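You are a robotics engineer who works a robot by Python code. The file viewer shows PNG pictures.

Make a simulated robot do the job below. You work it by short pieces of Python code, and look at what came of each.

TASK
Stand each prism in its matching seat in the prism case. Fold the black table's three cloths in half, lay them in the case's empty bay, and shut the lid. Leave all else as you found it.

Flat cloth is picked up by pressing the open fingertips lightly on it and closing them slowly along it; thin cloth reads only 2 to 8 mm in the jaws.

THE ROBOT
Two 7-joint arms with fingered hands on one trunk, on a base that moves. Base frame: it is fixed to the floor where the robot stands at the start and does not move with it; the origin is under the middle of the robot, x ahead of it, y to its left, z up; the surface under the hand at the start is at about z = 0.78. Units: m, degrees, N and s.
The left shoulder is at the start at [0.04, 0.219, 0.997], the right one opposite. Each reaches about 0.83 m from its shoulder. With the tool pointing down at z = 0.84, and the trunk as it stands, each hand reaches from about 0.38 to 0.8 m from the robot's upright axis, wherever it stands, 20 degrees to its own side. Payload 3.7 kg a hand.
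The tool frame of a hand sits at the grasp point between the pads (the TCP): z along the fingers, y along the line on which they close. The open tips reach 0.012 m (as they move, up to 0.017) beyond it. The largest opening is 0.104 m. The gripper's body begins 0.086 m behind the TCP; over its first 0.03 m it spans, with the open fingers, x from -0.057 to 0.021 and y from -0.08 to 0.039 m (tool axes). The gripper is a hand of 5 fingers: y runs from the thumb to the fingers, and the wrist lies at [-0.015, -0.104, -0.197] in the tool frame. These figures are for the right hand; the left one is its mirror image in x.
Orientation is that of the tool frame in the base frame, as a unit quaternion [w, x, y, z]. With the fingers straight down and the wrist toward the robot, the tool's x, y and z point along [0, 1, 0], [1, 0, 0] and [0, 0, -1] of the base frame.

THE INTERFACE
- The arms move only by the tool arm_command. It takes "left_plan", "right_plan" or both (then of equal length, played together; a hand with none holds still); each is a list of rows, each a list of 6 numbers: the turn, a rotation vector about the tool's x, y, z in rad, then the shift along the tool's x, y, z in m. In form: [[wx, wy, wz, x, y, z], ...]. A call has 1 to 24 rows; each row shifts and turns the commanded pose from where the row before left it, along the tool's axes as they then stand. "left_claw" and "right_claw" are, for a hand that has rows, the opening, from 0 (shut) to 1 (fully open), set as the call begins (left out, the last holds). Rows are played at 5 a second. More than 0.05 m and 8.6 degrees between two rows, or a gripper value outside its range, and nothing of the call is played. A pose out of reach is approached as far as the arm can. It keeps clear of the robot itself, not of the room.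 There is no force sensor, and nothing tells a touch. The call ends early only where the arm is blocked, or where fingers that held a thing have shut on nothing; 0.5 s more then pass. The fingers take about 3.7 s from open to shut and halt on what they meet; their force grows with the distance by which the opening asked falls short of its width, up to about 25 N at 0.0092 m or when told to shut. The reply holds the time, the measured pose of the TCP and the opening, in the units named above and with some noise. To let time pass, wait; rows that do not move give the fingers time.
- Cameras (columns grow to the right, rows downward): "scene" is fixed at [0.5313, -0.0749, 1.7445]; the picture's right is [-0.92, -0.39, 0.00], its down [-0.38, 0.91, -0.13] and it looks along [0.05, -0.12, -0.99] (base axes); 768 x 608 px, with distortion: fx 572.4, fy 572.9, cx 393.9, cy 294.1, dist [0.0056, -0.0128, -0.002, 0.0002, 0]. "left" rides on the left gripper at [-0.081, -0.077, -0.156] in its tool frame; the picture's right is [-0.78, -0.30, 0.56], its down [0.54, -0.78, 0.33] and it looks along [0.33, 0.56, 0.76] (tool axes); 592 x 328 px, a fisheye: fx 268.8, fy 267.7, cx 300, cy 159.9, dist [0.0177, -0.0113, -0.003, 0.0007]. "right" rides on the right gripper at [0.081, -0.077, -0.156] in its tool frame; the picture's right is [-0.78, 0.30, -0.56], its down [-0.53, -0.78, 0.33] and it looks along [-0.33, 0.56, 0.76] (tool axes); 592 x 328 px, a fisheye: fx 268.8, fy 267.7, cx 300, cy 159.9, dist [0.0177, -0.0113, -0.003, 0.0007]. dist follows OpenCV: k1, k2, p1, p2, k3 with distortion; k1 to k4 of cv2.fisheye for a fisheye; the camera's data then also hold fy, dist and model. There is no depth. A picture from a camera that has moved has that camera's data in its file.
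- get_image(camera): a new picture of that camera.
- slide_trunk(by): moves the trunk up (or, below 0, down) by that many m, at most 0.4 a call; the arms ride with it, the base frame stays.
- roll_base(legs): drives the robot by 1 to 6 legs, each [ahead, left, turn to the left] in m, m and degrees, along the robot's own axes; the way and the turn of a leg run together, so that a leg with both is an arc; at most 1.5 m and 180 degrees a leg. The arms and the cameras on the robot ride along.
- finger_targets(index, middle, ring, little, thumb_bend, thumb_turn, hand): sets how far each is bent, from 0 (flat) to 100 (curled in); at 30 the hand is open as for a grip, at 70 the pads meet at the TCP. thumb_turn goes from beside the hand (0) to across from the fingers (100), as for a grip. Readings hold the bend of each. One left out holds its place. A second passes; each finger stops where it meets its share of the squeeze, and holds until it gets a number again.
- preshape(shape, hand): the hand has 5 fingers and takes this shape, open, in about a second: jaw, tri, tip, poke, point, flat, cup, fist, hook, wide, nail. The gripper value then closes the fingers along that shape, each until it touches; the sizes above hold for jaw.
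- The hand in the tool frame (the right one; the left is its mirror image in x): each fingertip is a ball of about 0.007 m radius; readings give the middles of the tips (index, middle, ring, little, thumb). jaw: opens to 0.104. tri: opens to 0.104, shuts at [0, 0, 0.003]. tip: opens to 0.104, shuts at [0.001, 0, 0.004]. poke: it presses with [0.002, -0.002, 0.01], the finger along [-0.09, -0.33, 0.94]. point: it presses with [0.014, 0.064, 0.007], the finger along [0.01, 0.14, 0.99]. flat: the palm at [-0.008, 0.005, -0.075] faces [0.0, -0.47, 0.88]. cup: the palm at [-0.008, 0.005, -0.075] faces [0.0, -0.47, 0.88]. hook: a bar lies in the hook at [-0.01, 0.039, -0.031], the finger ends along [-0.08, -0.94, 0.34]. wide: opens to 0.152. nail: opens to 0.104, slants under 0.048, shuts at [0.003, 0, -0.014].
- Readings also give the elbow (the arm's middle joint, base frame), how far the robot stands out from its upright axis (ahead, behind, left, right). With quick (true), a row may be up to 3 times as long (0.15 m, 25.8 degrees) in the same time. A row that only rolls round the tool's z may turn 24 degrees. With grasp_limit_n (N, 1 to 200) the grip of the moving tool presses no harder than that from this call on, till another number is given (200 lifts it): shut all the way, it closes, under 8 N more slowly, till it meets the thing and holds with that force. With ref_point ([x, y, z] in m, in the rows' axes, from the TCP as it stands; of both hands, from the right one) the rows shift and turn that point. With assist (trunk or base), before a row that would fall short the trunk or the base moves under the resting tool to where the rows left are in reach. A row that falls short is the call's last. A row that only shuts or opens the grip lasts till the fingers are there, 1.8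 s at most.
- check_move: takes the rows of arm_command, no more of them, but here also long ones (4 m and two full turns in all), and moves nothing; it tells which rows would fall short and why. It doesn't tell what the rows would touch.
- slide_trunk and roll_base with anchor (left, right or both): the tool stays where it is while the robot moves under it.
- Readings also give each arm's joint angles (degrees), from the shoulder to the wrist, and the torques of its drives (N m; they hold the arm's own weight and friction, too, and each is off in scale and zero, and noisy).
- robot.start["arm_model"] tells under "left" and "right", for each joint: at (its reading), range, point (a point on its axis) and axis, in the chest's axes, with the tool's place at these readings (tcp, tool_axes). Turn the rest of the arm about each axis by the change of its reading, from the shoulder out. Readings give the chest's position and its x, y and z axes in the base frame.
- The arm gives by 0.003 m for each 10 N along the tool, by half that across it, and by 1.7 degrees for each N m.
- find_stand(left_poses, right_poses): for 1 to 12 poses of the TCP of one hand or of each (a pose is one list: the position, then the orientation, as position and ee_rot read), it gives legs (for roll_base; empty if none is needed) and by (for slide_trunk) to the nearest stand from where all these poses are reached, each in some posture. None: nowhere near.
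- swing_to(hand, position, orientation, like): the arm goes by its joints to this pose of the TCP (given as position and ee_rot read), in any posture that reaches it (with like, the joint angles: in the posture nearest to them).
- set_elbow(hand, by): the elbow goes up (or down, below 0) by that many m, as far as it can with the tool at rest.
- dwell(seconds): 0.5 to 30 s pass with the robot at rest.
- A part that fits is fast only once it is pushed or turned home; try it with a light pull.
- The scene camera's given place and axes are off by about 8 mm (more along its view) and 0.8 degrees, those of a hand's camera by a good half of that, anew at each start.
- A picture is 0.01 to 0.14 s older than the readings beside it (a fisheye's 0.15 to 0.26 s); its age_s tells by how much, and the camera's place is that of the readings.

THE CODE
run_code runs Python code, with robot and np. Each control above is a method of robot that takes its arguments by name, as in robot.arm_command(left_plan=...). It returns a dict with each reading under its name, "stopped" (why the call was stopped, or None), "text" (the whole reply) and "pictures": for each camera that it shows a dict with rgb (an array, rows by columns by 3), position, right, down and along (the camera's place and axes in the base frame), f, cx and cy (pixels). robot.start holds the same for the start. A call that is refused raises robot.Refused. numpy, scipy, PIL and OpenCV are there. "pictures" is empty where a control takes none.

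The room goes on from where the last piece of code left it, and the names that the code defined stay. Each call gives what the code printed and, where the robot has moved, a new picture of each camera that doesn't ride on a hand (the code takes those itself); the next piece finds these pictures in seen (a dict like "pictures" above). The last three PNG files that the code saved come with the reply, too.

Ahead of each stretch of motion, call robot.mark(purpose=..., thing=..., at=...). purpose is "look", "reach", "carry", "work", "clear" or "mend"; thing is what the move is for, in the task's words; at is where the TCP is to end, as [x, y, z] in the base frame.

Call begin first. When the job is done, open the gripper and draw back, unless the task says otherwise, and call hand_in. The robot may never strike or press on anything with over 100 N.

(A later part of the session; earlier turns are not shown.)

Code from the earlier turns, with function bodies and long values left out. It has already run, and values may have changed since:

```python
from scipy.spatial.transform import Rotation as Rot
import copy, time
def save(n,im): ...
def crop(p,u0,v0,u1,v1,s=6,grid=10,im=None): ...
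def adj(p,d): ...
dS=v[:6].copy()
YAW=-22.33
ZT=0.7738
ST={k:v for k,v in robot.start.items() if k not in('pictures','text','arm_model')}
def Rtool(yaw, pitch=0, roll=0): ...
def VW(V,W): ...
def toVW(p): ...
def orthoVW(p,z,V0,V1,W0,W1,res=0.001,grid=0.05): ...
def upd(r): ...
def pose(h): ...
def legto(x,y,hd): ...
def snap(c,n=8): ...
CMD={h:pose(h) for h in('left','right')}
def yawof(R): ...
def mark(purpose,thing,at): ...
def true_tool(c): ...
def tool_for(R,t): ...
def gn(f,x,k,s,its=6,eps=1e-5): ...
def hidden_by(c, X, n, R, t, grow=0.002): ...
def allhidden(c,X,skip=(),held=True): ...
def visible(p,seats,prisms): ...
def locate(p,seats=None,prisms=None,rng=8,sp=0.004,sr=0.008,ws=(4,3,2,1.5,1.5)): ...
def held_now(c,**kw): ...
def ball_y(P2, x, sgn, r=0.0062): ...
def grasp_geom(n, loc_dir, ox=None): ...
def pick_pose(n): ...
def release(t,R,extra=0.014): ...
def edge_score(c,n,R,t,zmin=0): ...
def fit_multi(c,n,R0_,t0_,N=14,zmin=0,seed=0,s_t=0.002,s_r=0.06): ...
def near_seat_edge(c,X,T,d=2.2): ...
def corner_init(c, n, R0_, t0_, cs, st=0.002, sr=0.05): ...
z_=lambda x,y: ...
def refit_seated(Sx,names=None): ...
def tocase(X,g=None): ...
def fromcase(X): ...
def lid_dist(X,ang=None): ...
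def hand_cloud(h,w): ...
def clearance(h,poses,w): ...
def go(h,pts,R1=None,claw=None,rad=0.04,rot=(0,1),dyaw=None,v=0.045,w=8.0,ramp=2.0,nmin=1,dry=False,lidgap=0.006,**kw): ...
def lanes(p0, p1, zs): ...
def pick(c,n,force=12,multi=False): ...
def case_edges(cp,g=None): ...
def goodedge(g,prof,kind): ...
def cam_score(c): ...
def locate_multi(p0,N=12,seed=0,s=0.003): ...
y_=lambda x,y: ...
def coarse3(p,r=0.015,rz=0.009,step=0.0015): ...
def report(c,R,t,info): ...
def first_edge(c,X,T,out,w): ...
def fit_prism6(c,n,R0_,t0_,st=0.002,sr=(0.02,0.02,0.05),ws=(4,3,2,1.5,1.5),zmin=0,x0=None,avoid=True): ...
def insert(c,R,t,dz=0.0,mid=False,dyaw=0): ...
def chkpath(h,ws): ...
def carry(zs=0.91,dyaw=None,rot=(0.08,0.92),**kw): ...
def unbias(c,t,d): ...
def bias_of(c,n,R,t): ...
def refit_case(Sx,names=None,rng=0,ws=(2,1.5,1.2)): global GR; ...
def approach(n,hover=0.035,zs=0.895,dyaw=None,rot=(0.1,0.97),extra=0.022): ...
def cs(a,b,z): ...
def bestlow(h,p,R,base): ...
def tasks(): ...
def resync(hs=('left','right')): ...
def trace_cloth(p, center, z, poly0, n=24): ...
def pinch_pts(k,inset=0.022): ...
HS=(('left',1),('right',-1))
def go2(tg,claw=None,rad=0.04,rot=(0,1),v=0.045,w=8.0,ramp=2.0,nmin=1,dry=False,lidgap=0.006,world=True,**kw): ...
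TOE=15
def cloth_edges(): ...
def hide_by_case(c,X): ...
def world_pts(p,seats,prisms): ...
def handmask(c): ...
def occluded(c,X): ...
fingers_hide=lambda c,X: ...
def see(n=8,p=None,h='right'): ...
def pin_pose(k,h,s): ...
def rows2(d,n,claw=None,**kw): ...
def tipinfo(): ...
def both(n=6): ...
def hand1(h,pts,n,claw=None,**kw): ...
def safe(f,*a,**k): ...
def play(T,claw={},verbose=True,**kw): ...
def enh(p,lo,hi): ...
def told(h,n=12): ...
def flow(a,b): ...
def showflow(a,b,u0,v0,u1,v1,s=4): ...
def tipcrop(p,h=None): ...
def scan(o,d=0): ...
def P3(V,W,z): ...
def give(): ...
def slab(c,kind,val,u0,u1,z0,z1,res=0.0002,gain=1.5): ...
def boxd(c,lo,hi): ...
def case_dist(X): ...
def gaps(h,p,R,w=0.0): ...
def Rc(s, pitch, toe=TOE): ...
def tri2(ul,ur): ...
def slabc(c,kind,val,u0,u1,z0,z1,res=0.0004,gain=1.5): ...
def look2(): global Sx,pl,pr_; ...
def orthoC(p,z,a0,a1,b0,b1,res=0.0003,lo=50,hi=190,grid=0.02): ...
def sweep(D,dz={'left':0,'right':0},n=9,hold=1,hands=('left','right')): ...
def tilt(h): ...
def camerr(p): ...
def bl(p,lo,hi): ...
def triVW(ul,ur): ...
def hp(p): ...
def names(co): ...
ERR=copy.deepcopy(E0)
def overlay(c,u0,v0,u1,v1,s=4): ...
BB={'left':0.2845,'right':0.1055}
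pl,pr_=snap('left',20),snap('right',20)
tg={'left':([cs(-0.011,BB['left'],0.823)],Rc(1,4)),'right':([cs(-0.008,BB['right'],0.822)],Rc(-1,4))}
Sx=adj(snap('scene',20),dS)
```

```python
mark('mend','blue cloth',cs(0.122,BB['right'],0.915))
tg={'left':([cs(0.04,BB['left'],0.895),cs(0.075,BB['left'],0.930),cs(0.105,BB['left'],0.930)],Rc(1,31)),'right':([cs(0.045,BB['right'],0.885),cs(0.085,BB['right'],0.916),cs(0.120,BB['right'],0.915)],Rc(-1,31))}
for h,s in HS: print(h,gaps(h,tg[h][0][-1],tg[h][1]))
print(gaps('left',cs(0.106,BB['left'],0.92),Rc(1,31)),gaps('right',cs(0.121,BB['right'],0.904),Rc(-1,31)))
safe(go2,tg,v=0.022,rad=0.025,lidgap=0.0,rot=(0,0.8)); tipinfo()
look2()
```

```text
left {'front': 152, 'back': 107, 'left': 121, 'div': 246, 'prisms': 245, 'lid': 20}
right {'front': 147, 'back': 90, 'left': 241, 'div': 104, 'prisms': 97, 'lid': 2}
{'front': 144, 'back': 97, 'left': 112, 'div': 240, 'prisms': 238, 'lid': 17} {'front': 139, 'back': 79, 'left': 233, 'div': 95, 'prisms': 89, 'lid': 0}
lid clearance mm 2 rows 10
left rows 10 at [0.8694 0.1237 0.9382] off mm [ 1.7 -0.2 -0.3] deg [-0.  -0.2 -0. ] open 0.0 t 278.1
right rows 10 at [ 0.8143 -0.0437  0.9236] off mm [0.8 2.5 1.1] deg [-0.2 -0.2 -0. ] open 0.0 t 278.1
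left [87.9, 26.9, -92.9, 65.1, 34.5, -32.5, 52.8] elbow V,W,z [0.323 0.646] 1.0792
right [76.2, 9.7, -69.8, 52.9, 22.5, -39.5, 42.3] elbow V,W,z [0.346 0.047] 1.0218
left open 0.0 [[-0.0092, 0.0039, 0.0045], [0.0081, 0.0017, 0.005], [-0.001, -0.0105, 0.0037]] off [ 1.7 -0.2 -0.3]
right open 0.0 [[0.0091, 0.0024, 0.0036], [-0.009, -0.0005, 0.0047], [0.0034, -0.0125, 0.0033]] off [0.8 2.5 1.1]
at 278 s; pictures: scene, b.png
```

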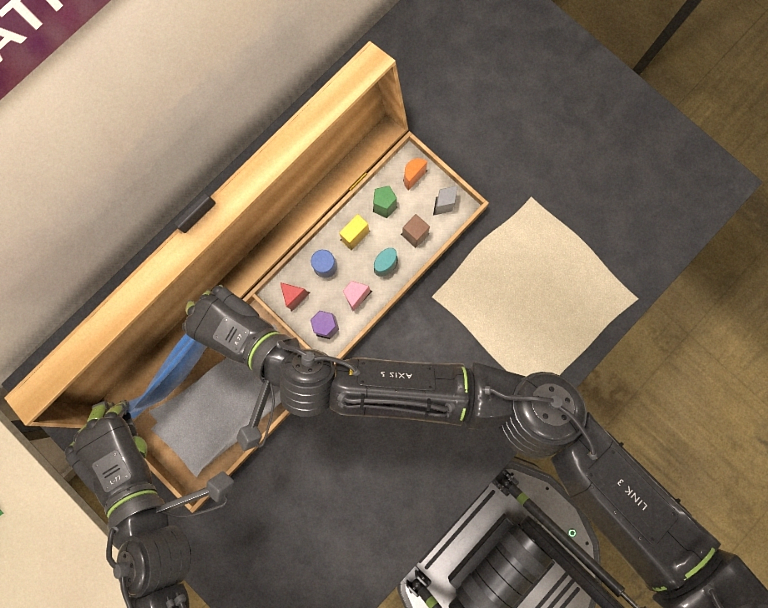

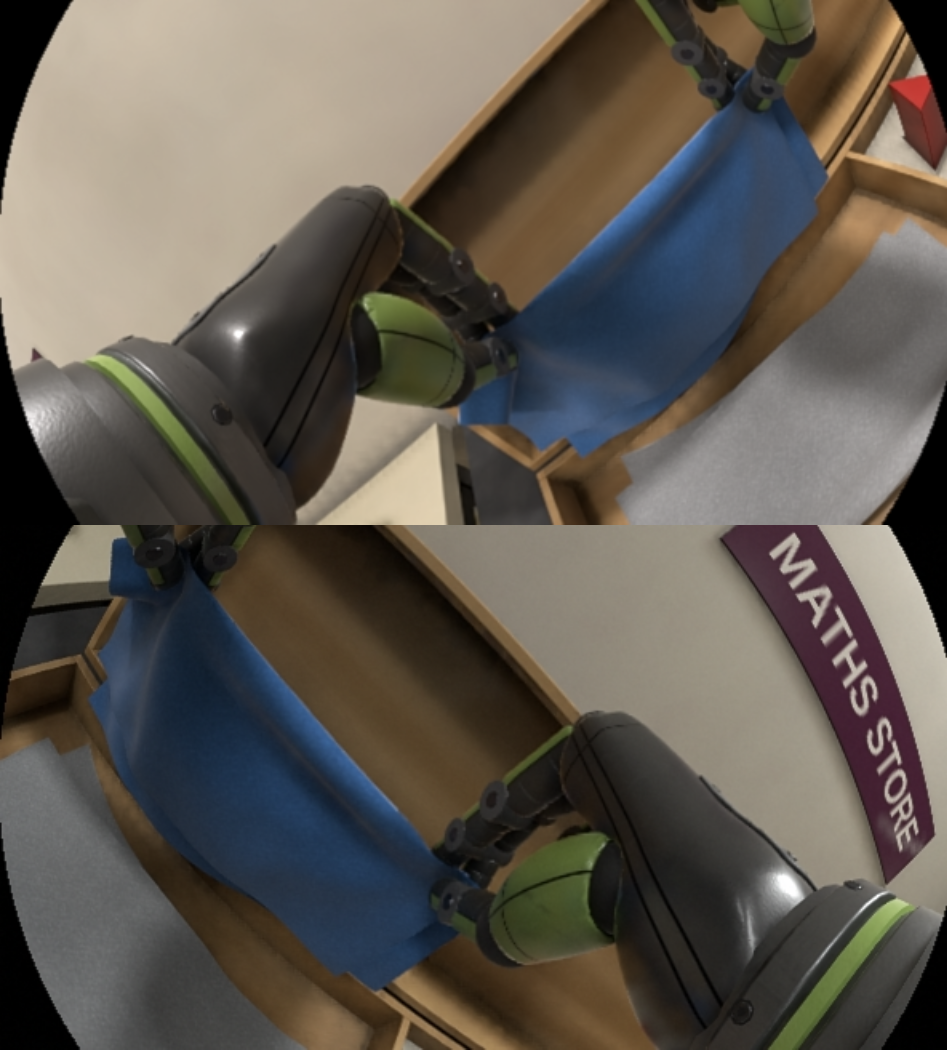

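```python
mark('carry','blue cloth',cs(0.036,BB['right'],0.826))
tg={'left':([cs(0.096,BB['left'],0.918),cs(0.070,BB['left'],0.890),cs(0.044,BB['left'],0.856),cs(0.024,BB['left'],0.828)],Rc(1,8)),'right':([cs(0.111,BB['right'],0.901),cs(0.084,BB['right'],0.874),cs(0.058,BB['right'],0.846),cs(0.037,BB['right'],0.826)],Rc(-1,8))}
safe(go2,tg,v=0.013,rad=0.012,lidgap=0.0,rot=(0.35,1)); tipinfo()
look2(); Sx=adj(snap('scene',20),dS)
save('s.png',orthoC(Sx,0.79,-0.06,0.15,0.03,0.38,lo=20,hi=210,res=0.00032))
```

```text
lid clearance mm 3 rows 13
left rows 13 at [0.7949 0.1543 0.8358] off mm [ 2.3  0.  -0.7] deg [ 0.  -0.5  0.1] open 0.0 t 281.2
right rows 13 at [ 0.7371 -0.0135  0.8333] off mm [ 0.5  1.5 -0.2] deg [-0.1 -0.1 -0.1] open 0.0 t 281.2
left [86.6, 29.5, -98.2, 71.4, 58.1, -42.6, 42.6] elbow V,W,z [0.316 0.659] 1.07
right [72.2, 13.1, -70.4, 61.2, 41.2, -56.0, 35.4] elbow V,W,z [0.339 0.029] 1.0001
left open 0.0 [[-0.0092, 0.0039, 0.0045], [0.0081, 0.0017, 0.005], [-0.001, -0.0105, 0.0037]] off [ 2.3  0.  -0.7]
right open 0.0 [[0.0091, 0.0024, 0.0036], [-0.009, -0.0005, 0.0047], [0.0034, -0.0125, 0.0033]] off [ 0.5  1.5 -0.2]
at 281 s; pictures: scene, b.png, s.png
```

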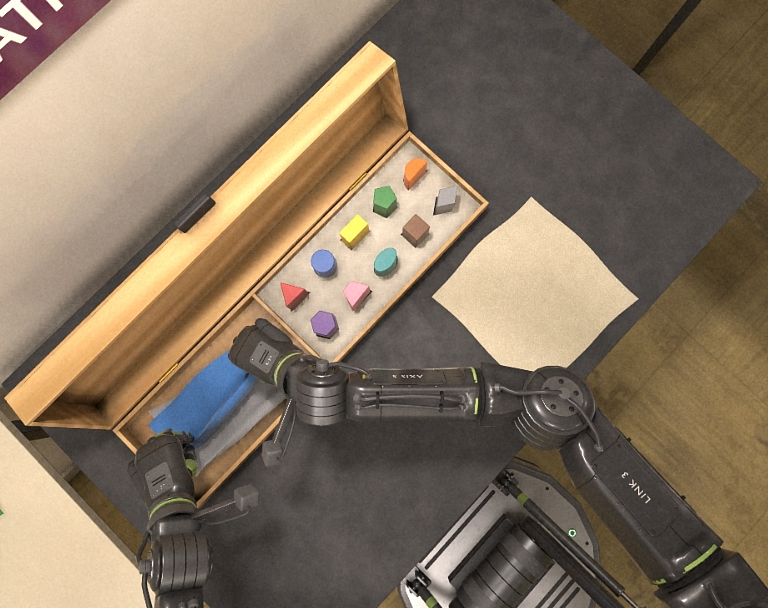

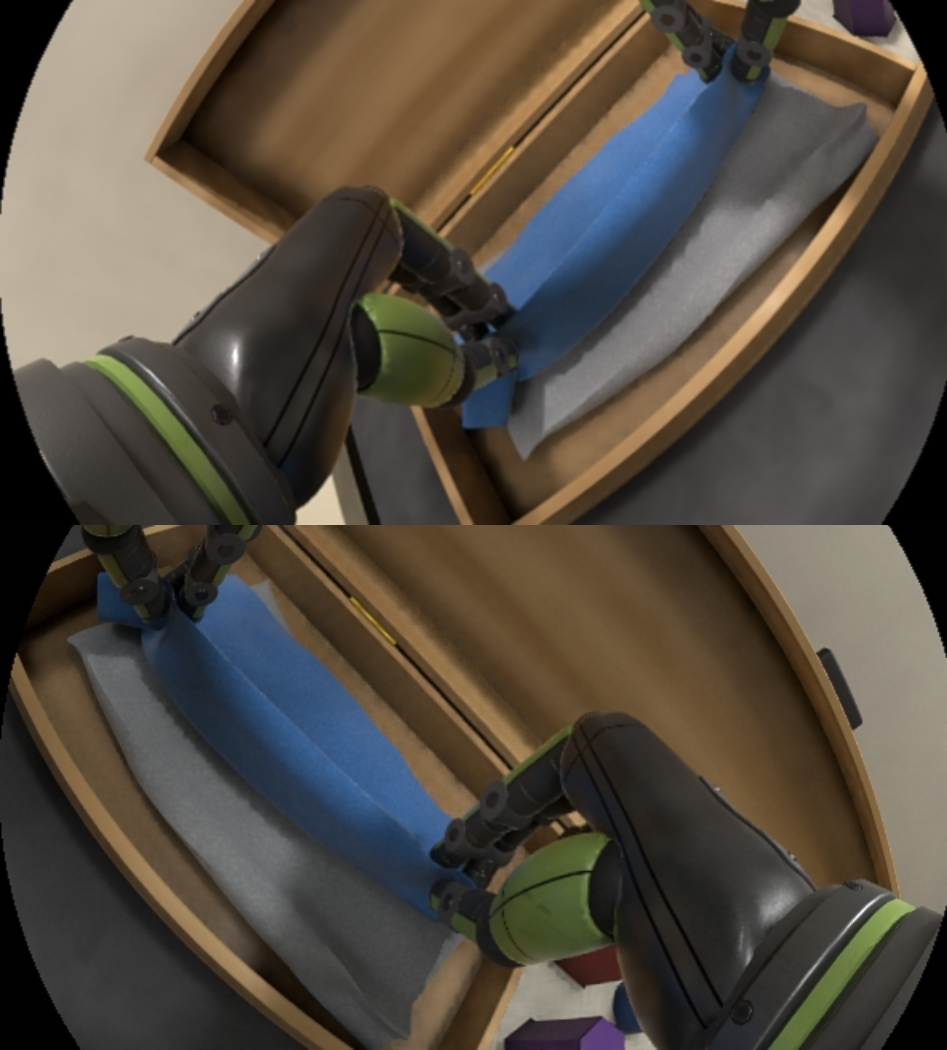

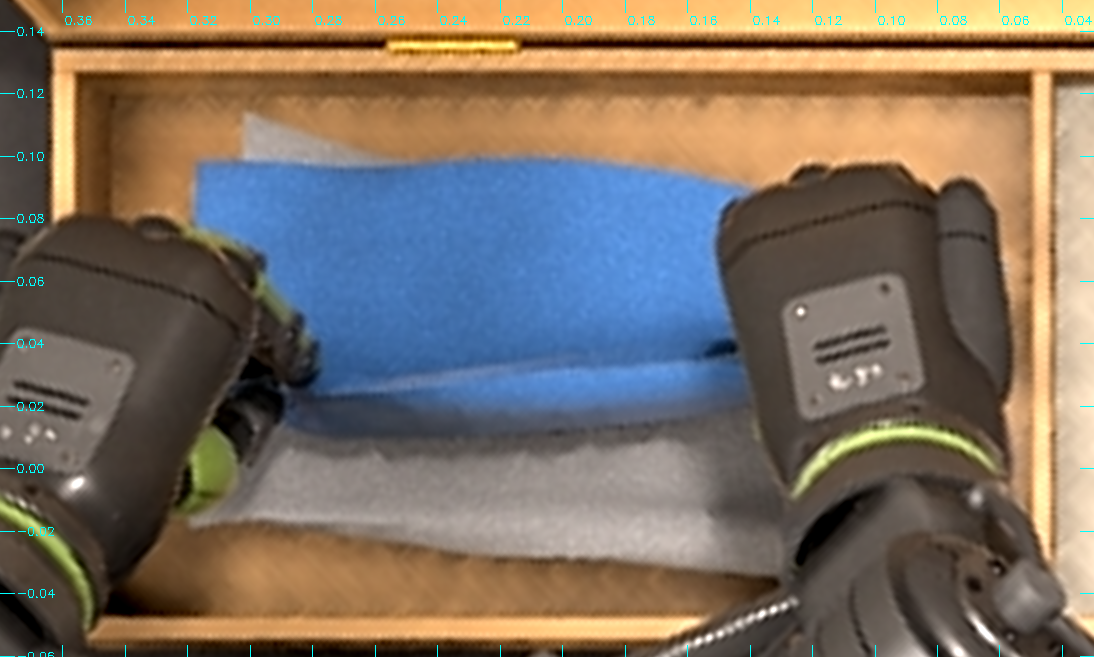

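```python
mark('carry','blue cloth',cs(0.018,BB['right'],0.815))
tg={'left':([cs(0.010,BB['left'],0.816)],Rc(1,0)),'right':([cs(0.019,BB['right'],0.815)],Rc(-1,0))}
safe(go2,tg,v=0.010,lidgap=0.0)
Sx=adj(snap('scene',12),dS); im1=orthoC(Sx,0.79,-0.06,0.15,0.03,0.38,lo=20,hi=210,res=0.0004)
mark('clear','blue cloth',cs(-0.04,BB['right'],0.87))
safe(play,{h:[CMD[h]]*4 for h,s in HS},{'left':0.24,'right':0.24},grasp_limit_n=20)
tg={'left':([cs(-0.010,BB['left'],0.818),cs(-0.026,BB['left'],0.837),cs(-0.045,BB['left'],0.875)],Rc(1,0)),'right':([cs(-0.010,BB['right'],0.817),cs(-0.026,BB['right'],0.837),cs(-0.045,BB['right']-0.01,0.875)],Rc(-1,0))}
for h,s in HS: print(h,[gaps(h,p,tg[h][1],0.025)['front'] for p in tg[h][0]])
safe(go2,tg,v=0.015,rad=0.012,lidgap=0.003); tipinfo()
look2(); Sx=adj(snap('scene',20),dS)
save('s.png',np.vstack([im1,orthoC(Sx,0.79,-0.06,0.15,0.03,0.38,lo=20,hi=210,res=0.0004)]))
```

```text
lid clearance mm 51 rows 5
left rows 5 at [0.782  0.1595 0.8237] off mm [ 2.3 -0.  -0.8] deg [ 0.1 -0.2  0.4] open 0.0 t 282.7
right rows 5 at [ 0.72   -0.0078  0.8224] off mm [ 0.1  0.5 -0.1] deg [-0.1  0.   0.1] open 0.0 t 282.7
left [86.6, 27.4, -97.3, 66.9, 69.4, -47.6, 34.1] elbow V,W,z [0.321 0.649] 1.069
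right [72.8, 11.8, -69.2, 58.2, 48.5, -61.3, 30.6] elbow V,W,z [0.34  0.036] 1.0031
left rows 4 at [0.7819 0.1599 0.8234] off mm [ 2.2  0.4 -1.1] deg [ 0.3 -0.2  0.3] open 0.0252 t 284.7
right rows 4 at [ 0.72   -0.0075  0.8222] off mm [ 0.1  0.8 -0.3] deg [-0.2  0.   0.1] open 0.0254 t 284.7
left [13, 15, 53]
right [13, 15, 53]
lid clearance mm 55 rows 9
left rows 9 at [0.7306 0.1813 0.8823] off mm [ 1.9  1.2 -1.2] deg [ 0.1 -0.4  0.3] open 0.0252 t 286.8
right rows 9 at [0.6563 0.0086 0.8829] off mm [-0.5  2.2  0.4] deg [-0.2 -0.1  0.1] open 0.0254 t 286.8
left [92.9, 36.3, -96.7, 86.7, 66.3, -55.9, 44.0] elbow V,W,z [0.298 0.692] 1.104
right [74.5, 21.8, -68.5, 83.1, 48.7, -74.1, 41.7] elbow V,W,z [ 0.331 -0.019] 1.019
left open 0.0252 [[-0.0092, 0.0191, 0.0037], [0.0096, 0.0197, 0.0041], [0.0, -0.0205, 0.0033]] off [ 1.9  1.2 -1.2]
right open 0.0254 [[0.0093, 0.0183, 0.0044], [-0.0088, 0.0185, 0.0039], [0.0005, -0.0205, 0.0025]] off [-0.5  2.2  0.4]
at 287 s; pictures: scene, b.png, s.png
```

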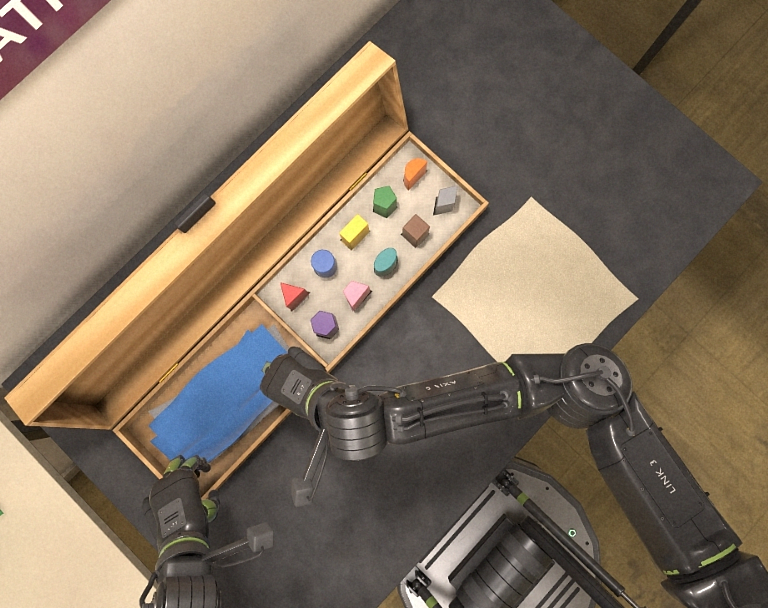

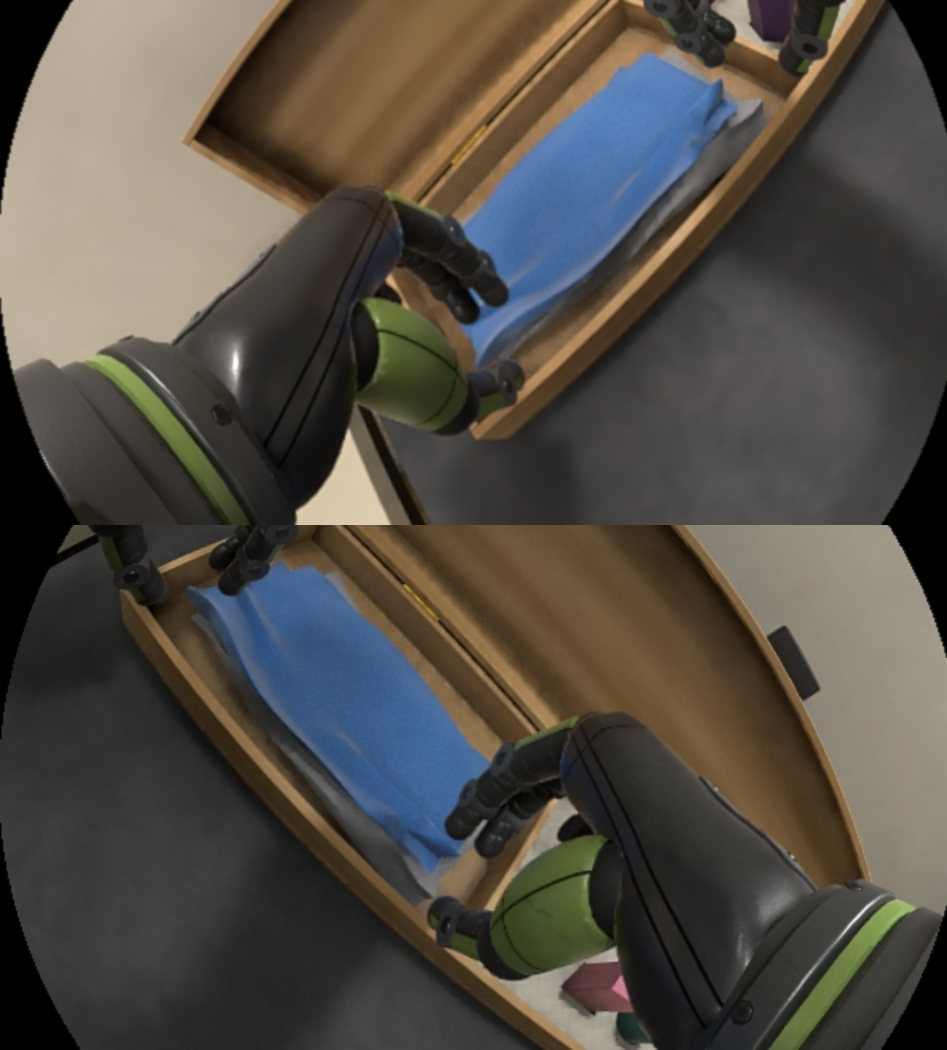

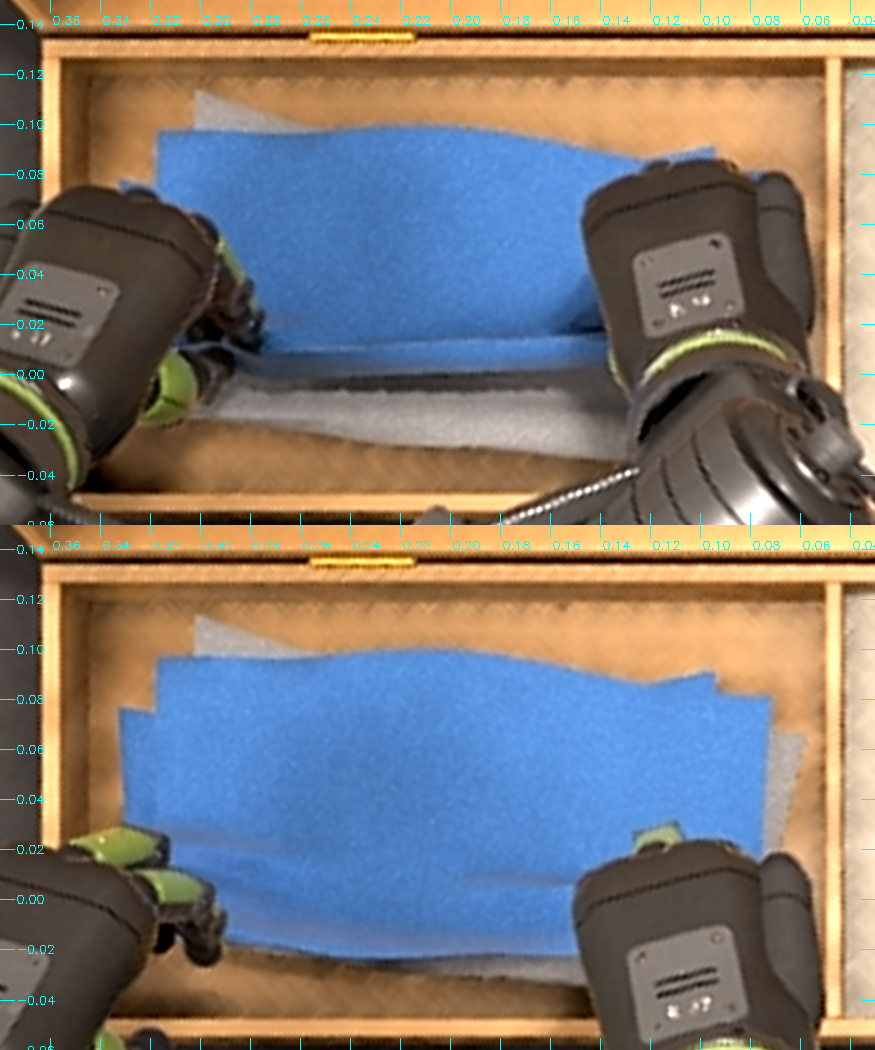

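```python
pl,pr_=snap('left',20),snap('right',20)
save('a.png',np.hstack([crop(pl,370,20,490,140,6,im=bl(pl,30,210)),crop(pr_,190,130,310,250,6,im=bl(pr_,20,170))]))
save('b.png',np.hstack([crop(pl,280,130,400,250,6,im=bl(pl,30,210)),crop(pr_,105,15,225,135,6,im=bl(pr_,20,170))]))
```

```text
at 287 s; pictures: a.png, b.png
```

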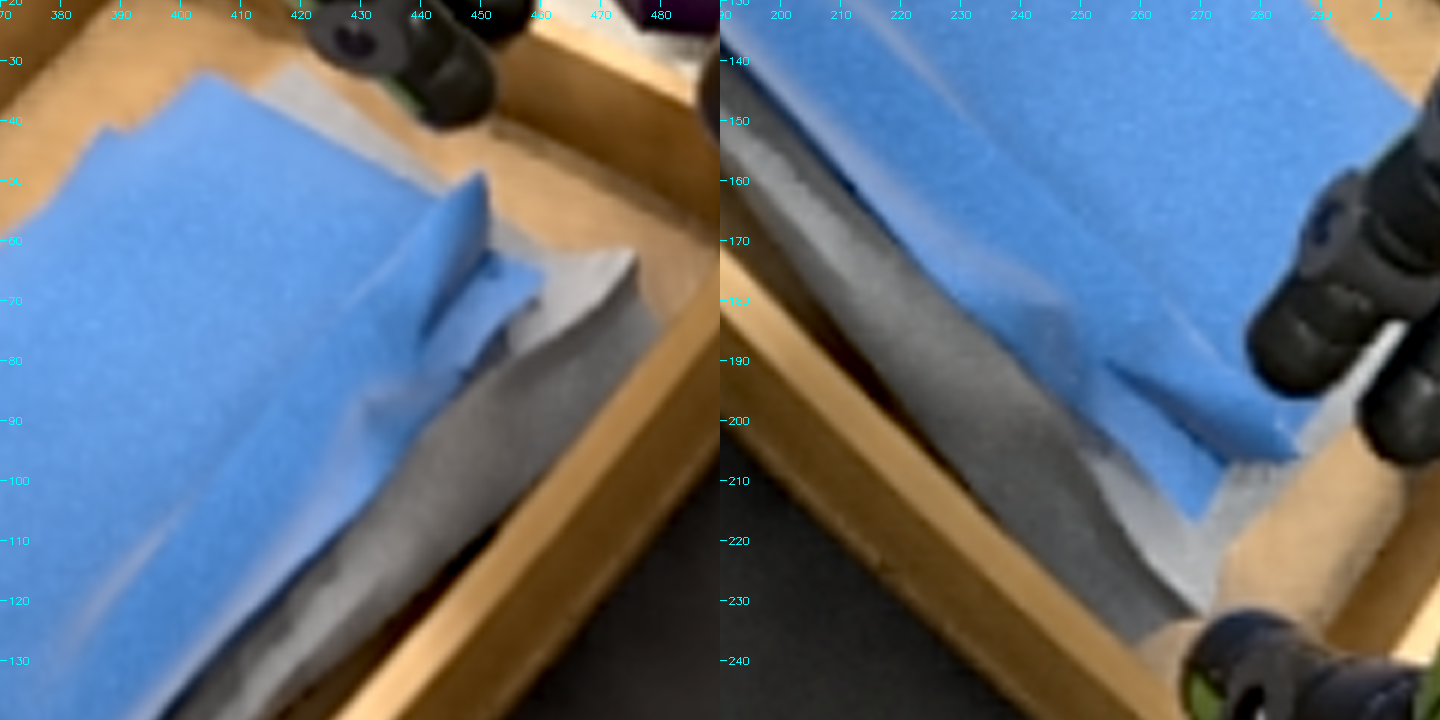

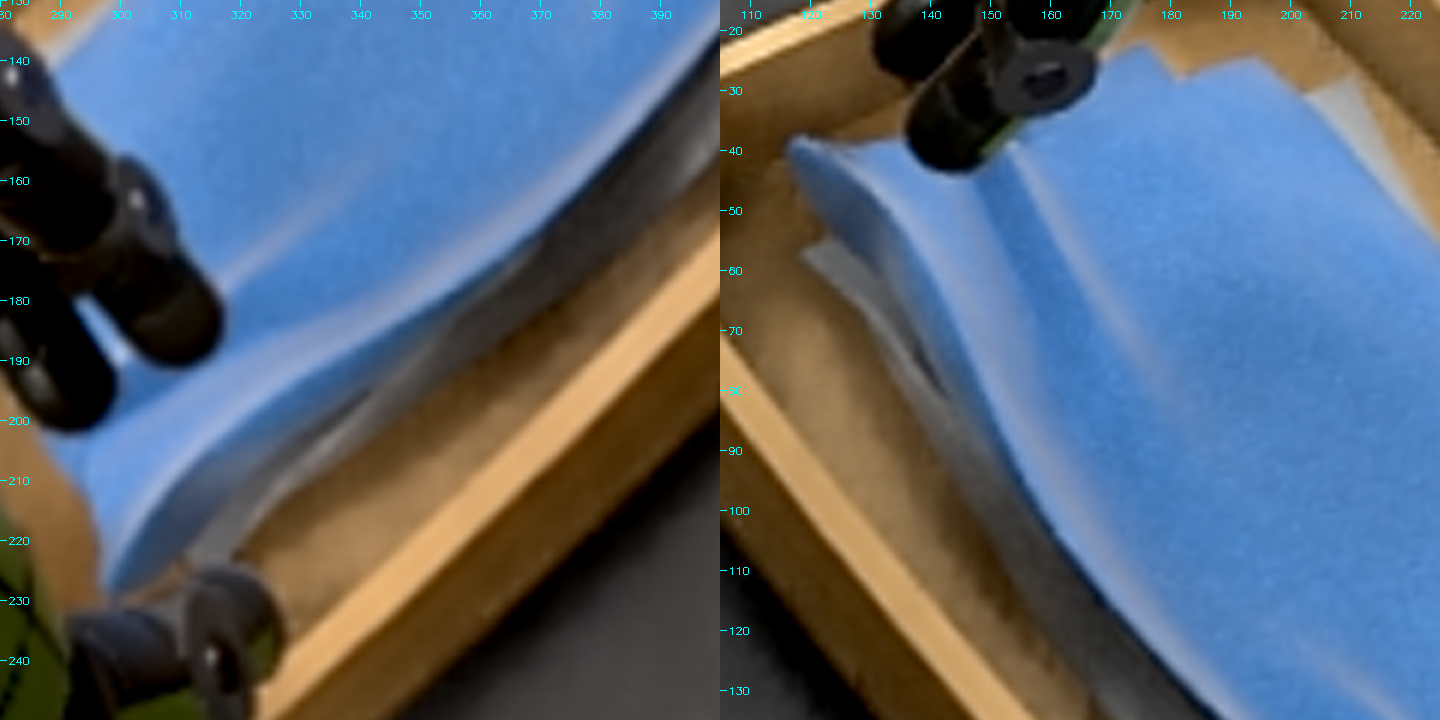

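```python
k='beige'; PP=pinch_pts(k,0.031); print(PP)
bx,by,bh=ST['robot x, y, heading']; bV,bW=toVW([bx,by,0])[:2]; print(bV,bW,bh)
SH=0.30
RQ={'left':Rtool(YAW-TOE,0.0),'right':Rtool(YAW+TOE,0.0)}
ERR['left']=(np.array([-0.0045,0.001,-0.0078]),Rot.from_rotvec(np.radians([-0.2,1.1,-0.05])).as_matrix())
ERR['right']=(np.array([-0.001,-0.002,-0.006]),Rot.from_rotvec(np.radians([-0.4,0.75,-0.6])).as_matrix())
mark('reach','beige cloth',P3(PP['right'][0]+0.019,PP['right'][1],0.825))
tg={h:([P3(0.53,PP[h][1]+SH+(0.09),0.872),P3(PP[h][0]+0.019,PP[h][1]+SH,0.825)],RQ[h]) for h,s in HS}
safe(go2,tg,v=0.04,rad=0.05,claw=0.062/0.104)
x,y=VW(bV,bW-SH); leg=legto(x,y,bh); print(leg)
```

```text
{'left': array([ 0.4357, -0.0307]), 'right': array([ 0.4298, -0.2238])}
-0.005651273667506016 0.29854010301119505 -21.7
lid clearance mm 121 rows 9
left rows 9 at [0.5302 0.0753 0.8314] off mm [ 2.8 -0.1 -1.4] deg [-0.2 -0.3  0.1] open 0.0609 t 289.8
right rows 9 at [ 0.4446 -0.0961  0.8318] off mm [-0.5  1.9  0.8] deg [-0.2  0.2 -0. ] open 0.0617 t 289.8
left [89.7, 17.9, -101.1, 108.4, 47.2, -73.4, 84.6] elbow V,W,z [0.34  0.599] 1.0829
right [57.4, 64.5, -64.4, 124.8, 50.3, -66.4, 46.4] elbow V,W,z [ 0.173 -0.198] 1.0129
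[-0.0032986058169654545, -0.29998186478463035, 0.0]
at 290 s; pictures: scene
```

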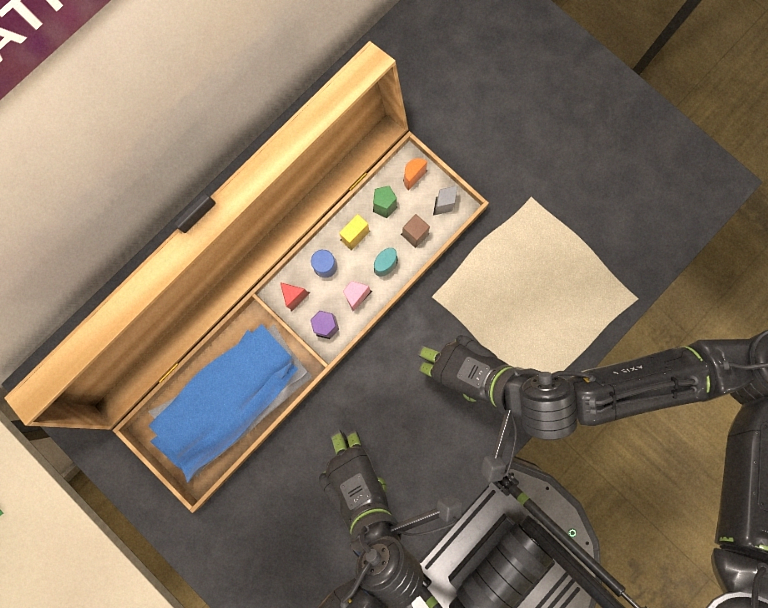

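```python
def roll(leg):
    # the commanded poses ride with the base
    x0,y0,h0=ST['robot x, y, heading']; off={h:(pose(h)[0]-CMD[h][0],pose(h)[1]@CMD[h][1].T) for h,s in HS}
    old={h:told(h,16) for h,s in HS}
    r=robot.roll_base(legs=[leg]); upd(r); print(r['stopped'],ST['robot x, y, heading'],ST['time_s'])
    for h,s in HS:
        p,R=told(h,16); dR=R@old[h][1].T; CMD[h]=(p+dR@(CMD[h][0]-old[h][0]),dR@CMD[h][1])
    return r
roll(leg)
B0={h:told(h)[0]-CMD[h][0] for h,s in HS}; TB={h:tilt(h) for h,s in HS}; print(B0,TB)
FLAT=['beige']; E0=copy.deepcopy(ERR)
look2()
cl=see(p=pl,h='left'); cr=see(p=pr_,h='right')
for h,c in (('left',cl),('right',cr)):
    t=true_tool(c); print(h,np.round(toVW(t[0]),4),t[0][2],yawof(t[1]),ERR[h][0])
Sx=adj(snap('scene',20),dS)
save('s.png',orthoC(Sx,0.79,-0.06,0.15,0.03,0.38,lo=20,hi=210,res=0.0004))
```

```text
None [-0.0066, 0.0001, -21.5] 291.8
{'left': array([ 0.0006,  0.001 , -0.0015]), 'right': array([-0.0017,  0.0023,  0.0001])} {'left': array([-0.26,  0.02, -0.11]), 'right': array([ 0.12, -0.28, -0.02])}
left scores [0.75 0.75 0.75 0.75 0.75] (642, 650, 665, 0.33)
err mm [-1.5  6.8 -8.9] deg [-0.12  0.2  -0.03]
right scores [0.82 0.82 0.82 0.82 0.76] (345, 346, 354, 0.28)
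err mm [-0.2  4.8 -3.9] deg [-0.74  0.41 -1.08]
left [ 0.4549 -0.022 ] 0.8238916523527086 -37.172024493379595 [-0.0015  0.0068 -0.0089]
right [ 0.448  -0.2156] 0.8264424321565075 -7.631545032958621 [-0.0002  0.0048 -0.0039]
at 292 s; pictures: scene, b.png, s.png
```

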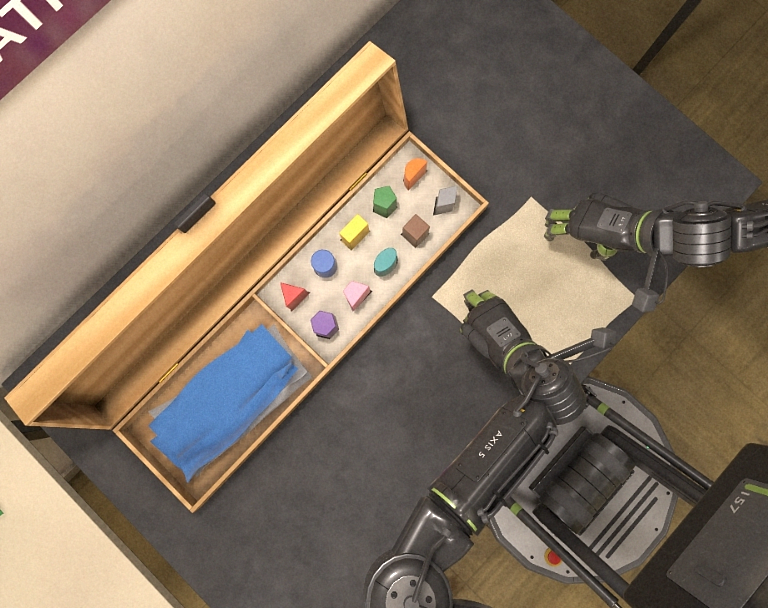

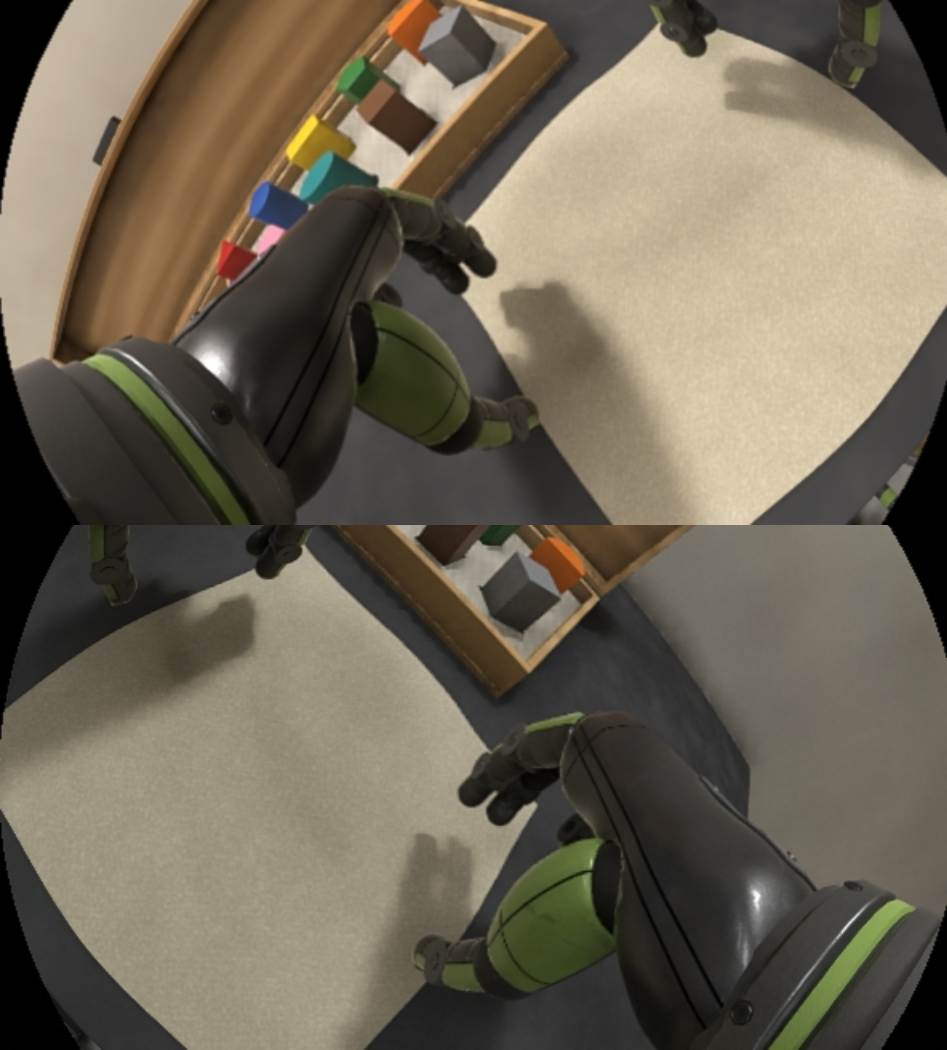

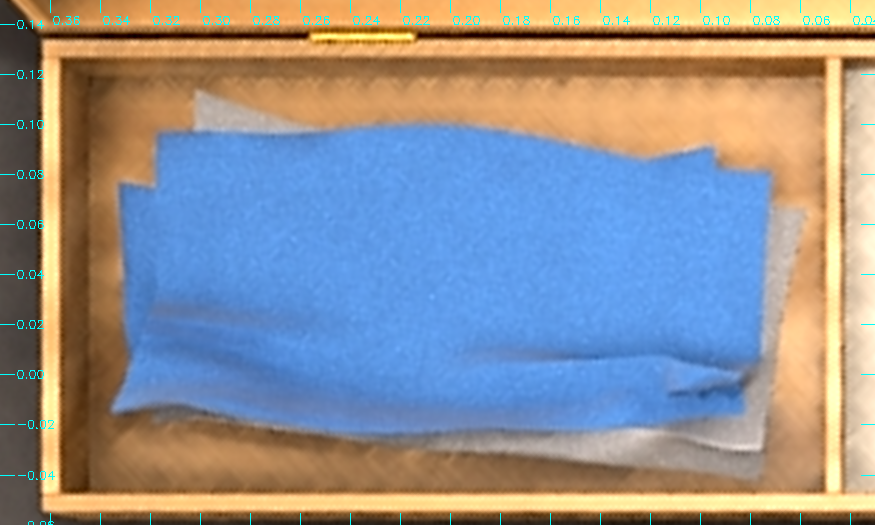

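```python
ERR['left']=(np.array([-0.0015,0.0066,-0.0084]),Rot.from_rotvec(np.radians([-0.15,0.75,-0.03])).as_matrix())
ERR['right']=(np.array([-0.0002,0.0048,-0.005]),Rot.from_rotvec(np.radians([-0.6,0.6,-1.0])).as_matrix())
RQ={'left':Rtool(YAW-TOE,0.3),'right':Rtool(YAW+TOE,0.2)}
ZD={'left':0.7868,'right':0.7862}
mark('reach','beige cloth',P3(PP['right'][0]+0.017,PP['right'][1],ZD['right']))
tg={h:([P3(PP[h][0]+0.017,PP[h][1],0.802),P3(PP[h][0]+0.017,PP[h][1],ZD[h])],RQ[h]) for h,s in HS}
safe(go2,tg,v=0.009,rad=0.004,rot=(0,0.6)); give(); print({h:np.round(tilt(h)-TB[h],2) for h,s in HS})
```

```text
lid clearance mm 259 rows 7
left rows 7 at [ 0.4112 -0.2062  0.7952] off mm [2.6 0.7 0. ] deg [ 0.  -0.3  0.2] open 0.0609 t 293.5
right rows 7 at [ 0.3281 -0.3784  0.793 ] off mm [-0.3  3.2  1.8] deg [-0.2  0.2 -0.2] open 0.0617 t 293.5
left [85.2, 16.0, -103.1, 106.0, 42.2, -72.2, 86.4] elbow V,W,z [0.34  0.292] 1.058
right [52.1, 65.2, -66.1, 122.6, 45.2, -60.5, 46.6] elbow V,W,z [ 0.165 -0.498] 1.0029
left give [-0.   0.9  1.5] cmd z 0.7952 open 0.0609 [[-8.7, 36.4, 4.2], [9.0, 38.1, 4.5], [0.1, -39.2, 3.3]]
right give [-0.   1.4  1.1] cmd z 0.7912 open 0.0617 [[8.9, 37.9, 4.2], [-9.4, 37.6, 3.6], [-0.1, -38.9, 3.0]]
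{'left': array([ 0.16,  0.14, -0.13]), 'right': array([ 0.05, -0.07,  0.23])}
at 294 s; pictures: scene
```

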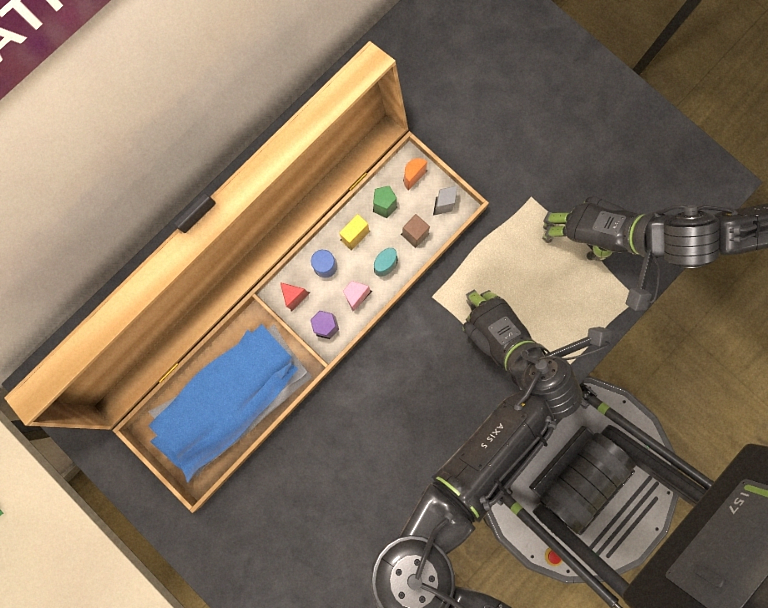

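```python
mark('work','beige cloth',P3(PP['right'][0]-0.013,PP['right'][1],0.786))
safe(play,sweep(0.030,dz={'left':-0.0008,'right':-0.0011},n=11,hold=3),{'left':0,'right':0},grasp_limit_n=18); give()
look2()
save('s.png',orthoVW(Sx,ZT,0.27,0.62,-0.31,0.06,res=0.0005,grid=0.02))
save('a.png',np.vstack([crop(pr_,40,0,200,70,7,im=bl(pr_,10,170)),crop(pl,400,10,560,80,7,im=bl(pl,20,230))]))
```

```text
left rows 14 at [ 0.3853 -0.1962  0.7967] off mm [ 4.5 -0.6  2.3] deg [-0.3 -0.6  0.3] open 0.0017 t 296.8
right rows 14 at [ 0.3013 -0.3651  0.7927] off mm [0.6 5.1 2.6] deg [-0.1 -0.   0. ] open 0.0 t 296.8
left give [ 1.4 -0.9  3.9] cmd z 0.7944 open 0.0017 [[-6.5, 3.0, 3.9], [8.5, 0.8, 1.7], [-0.9, -12.3, 1.8]]
right give [0.8 2.8 1.7] cmd z 0.7901 open 0.0 [[6.2, -0.1, 2.9], [-8.8, 7.9, 2.7], [-1.1, -5.3, 2.3]]
at 297 s; pictures: scene, b.png, s.png, a.png
```

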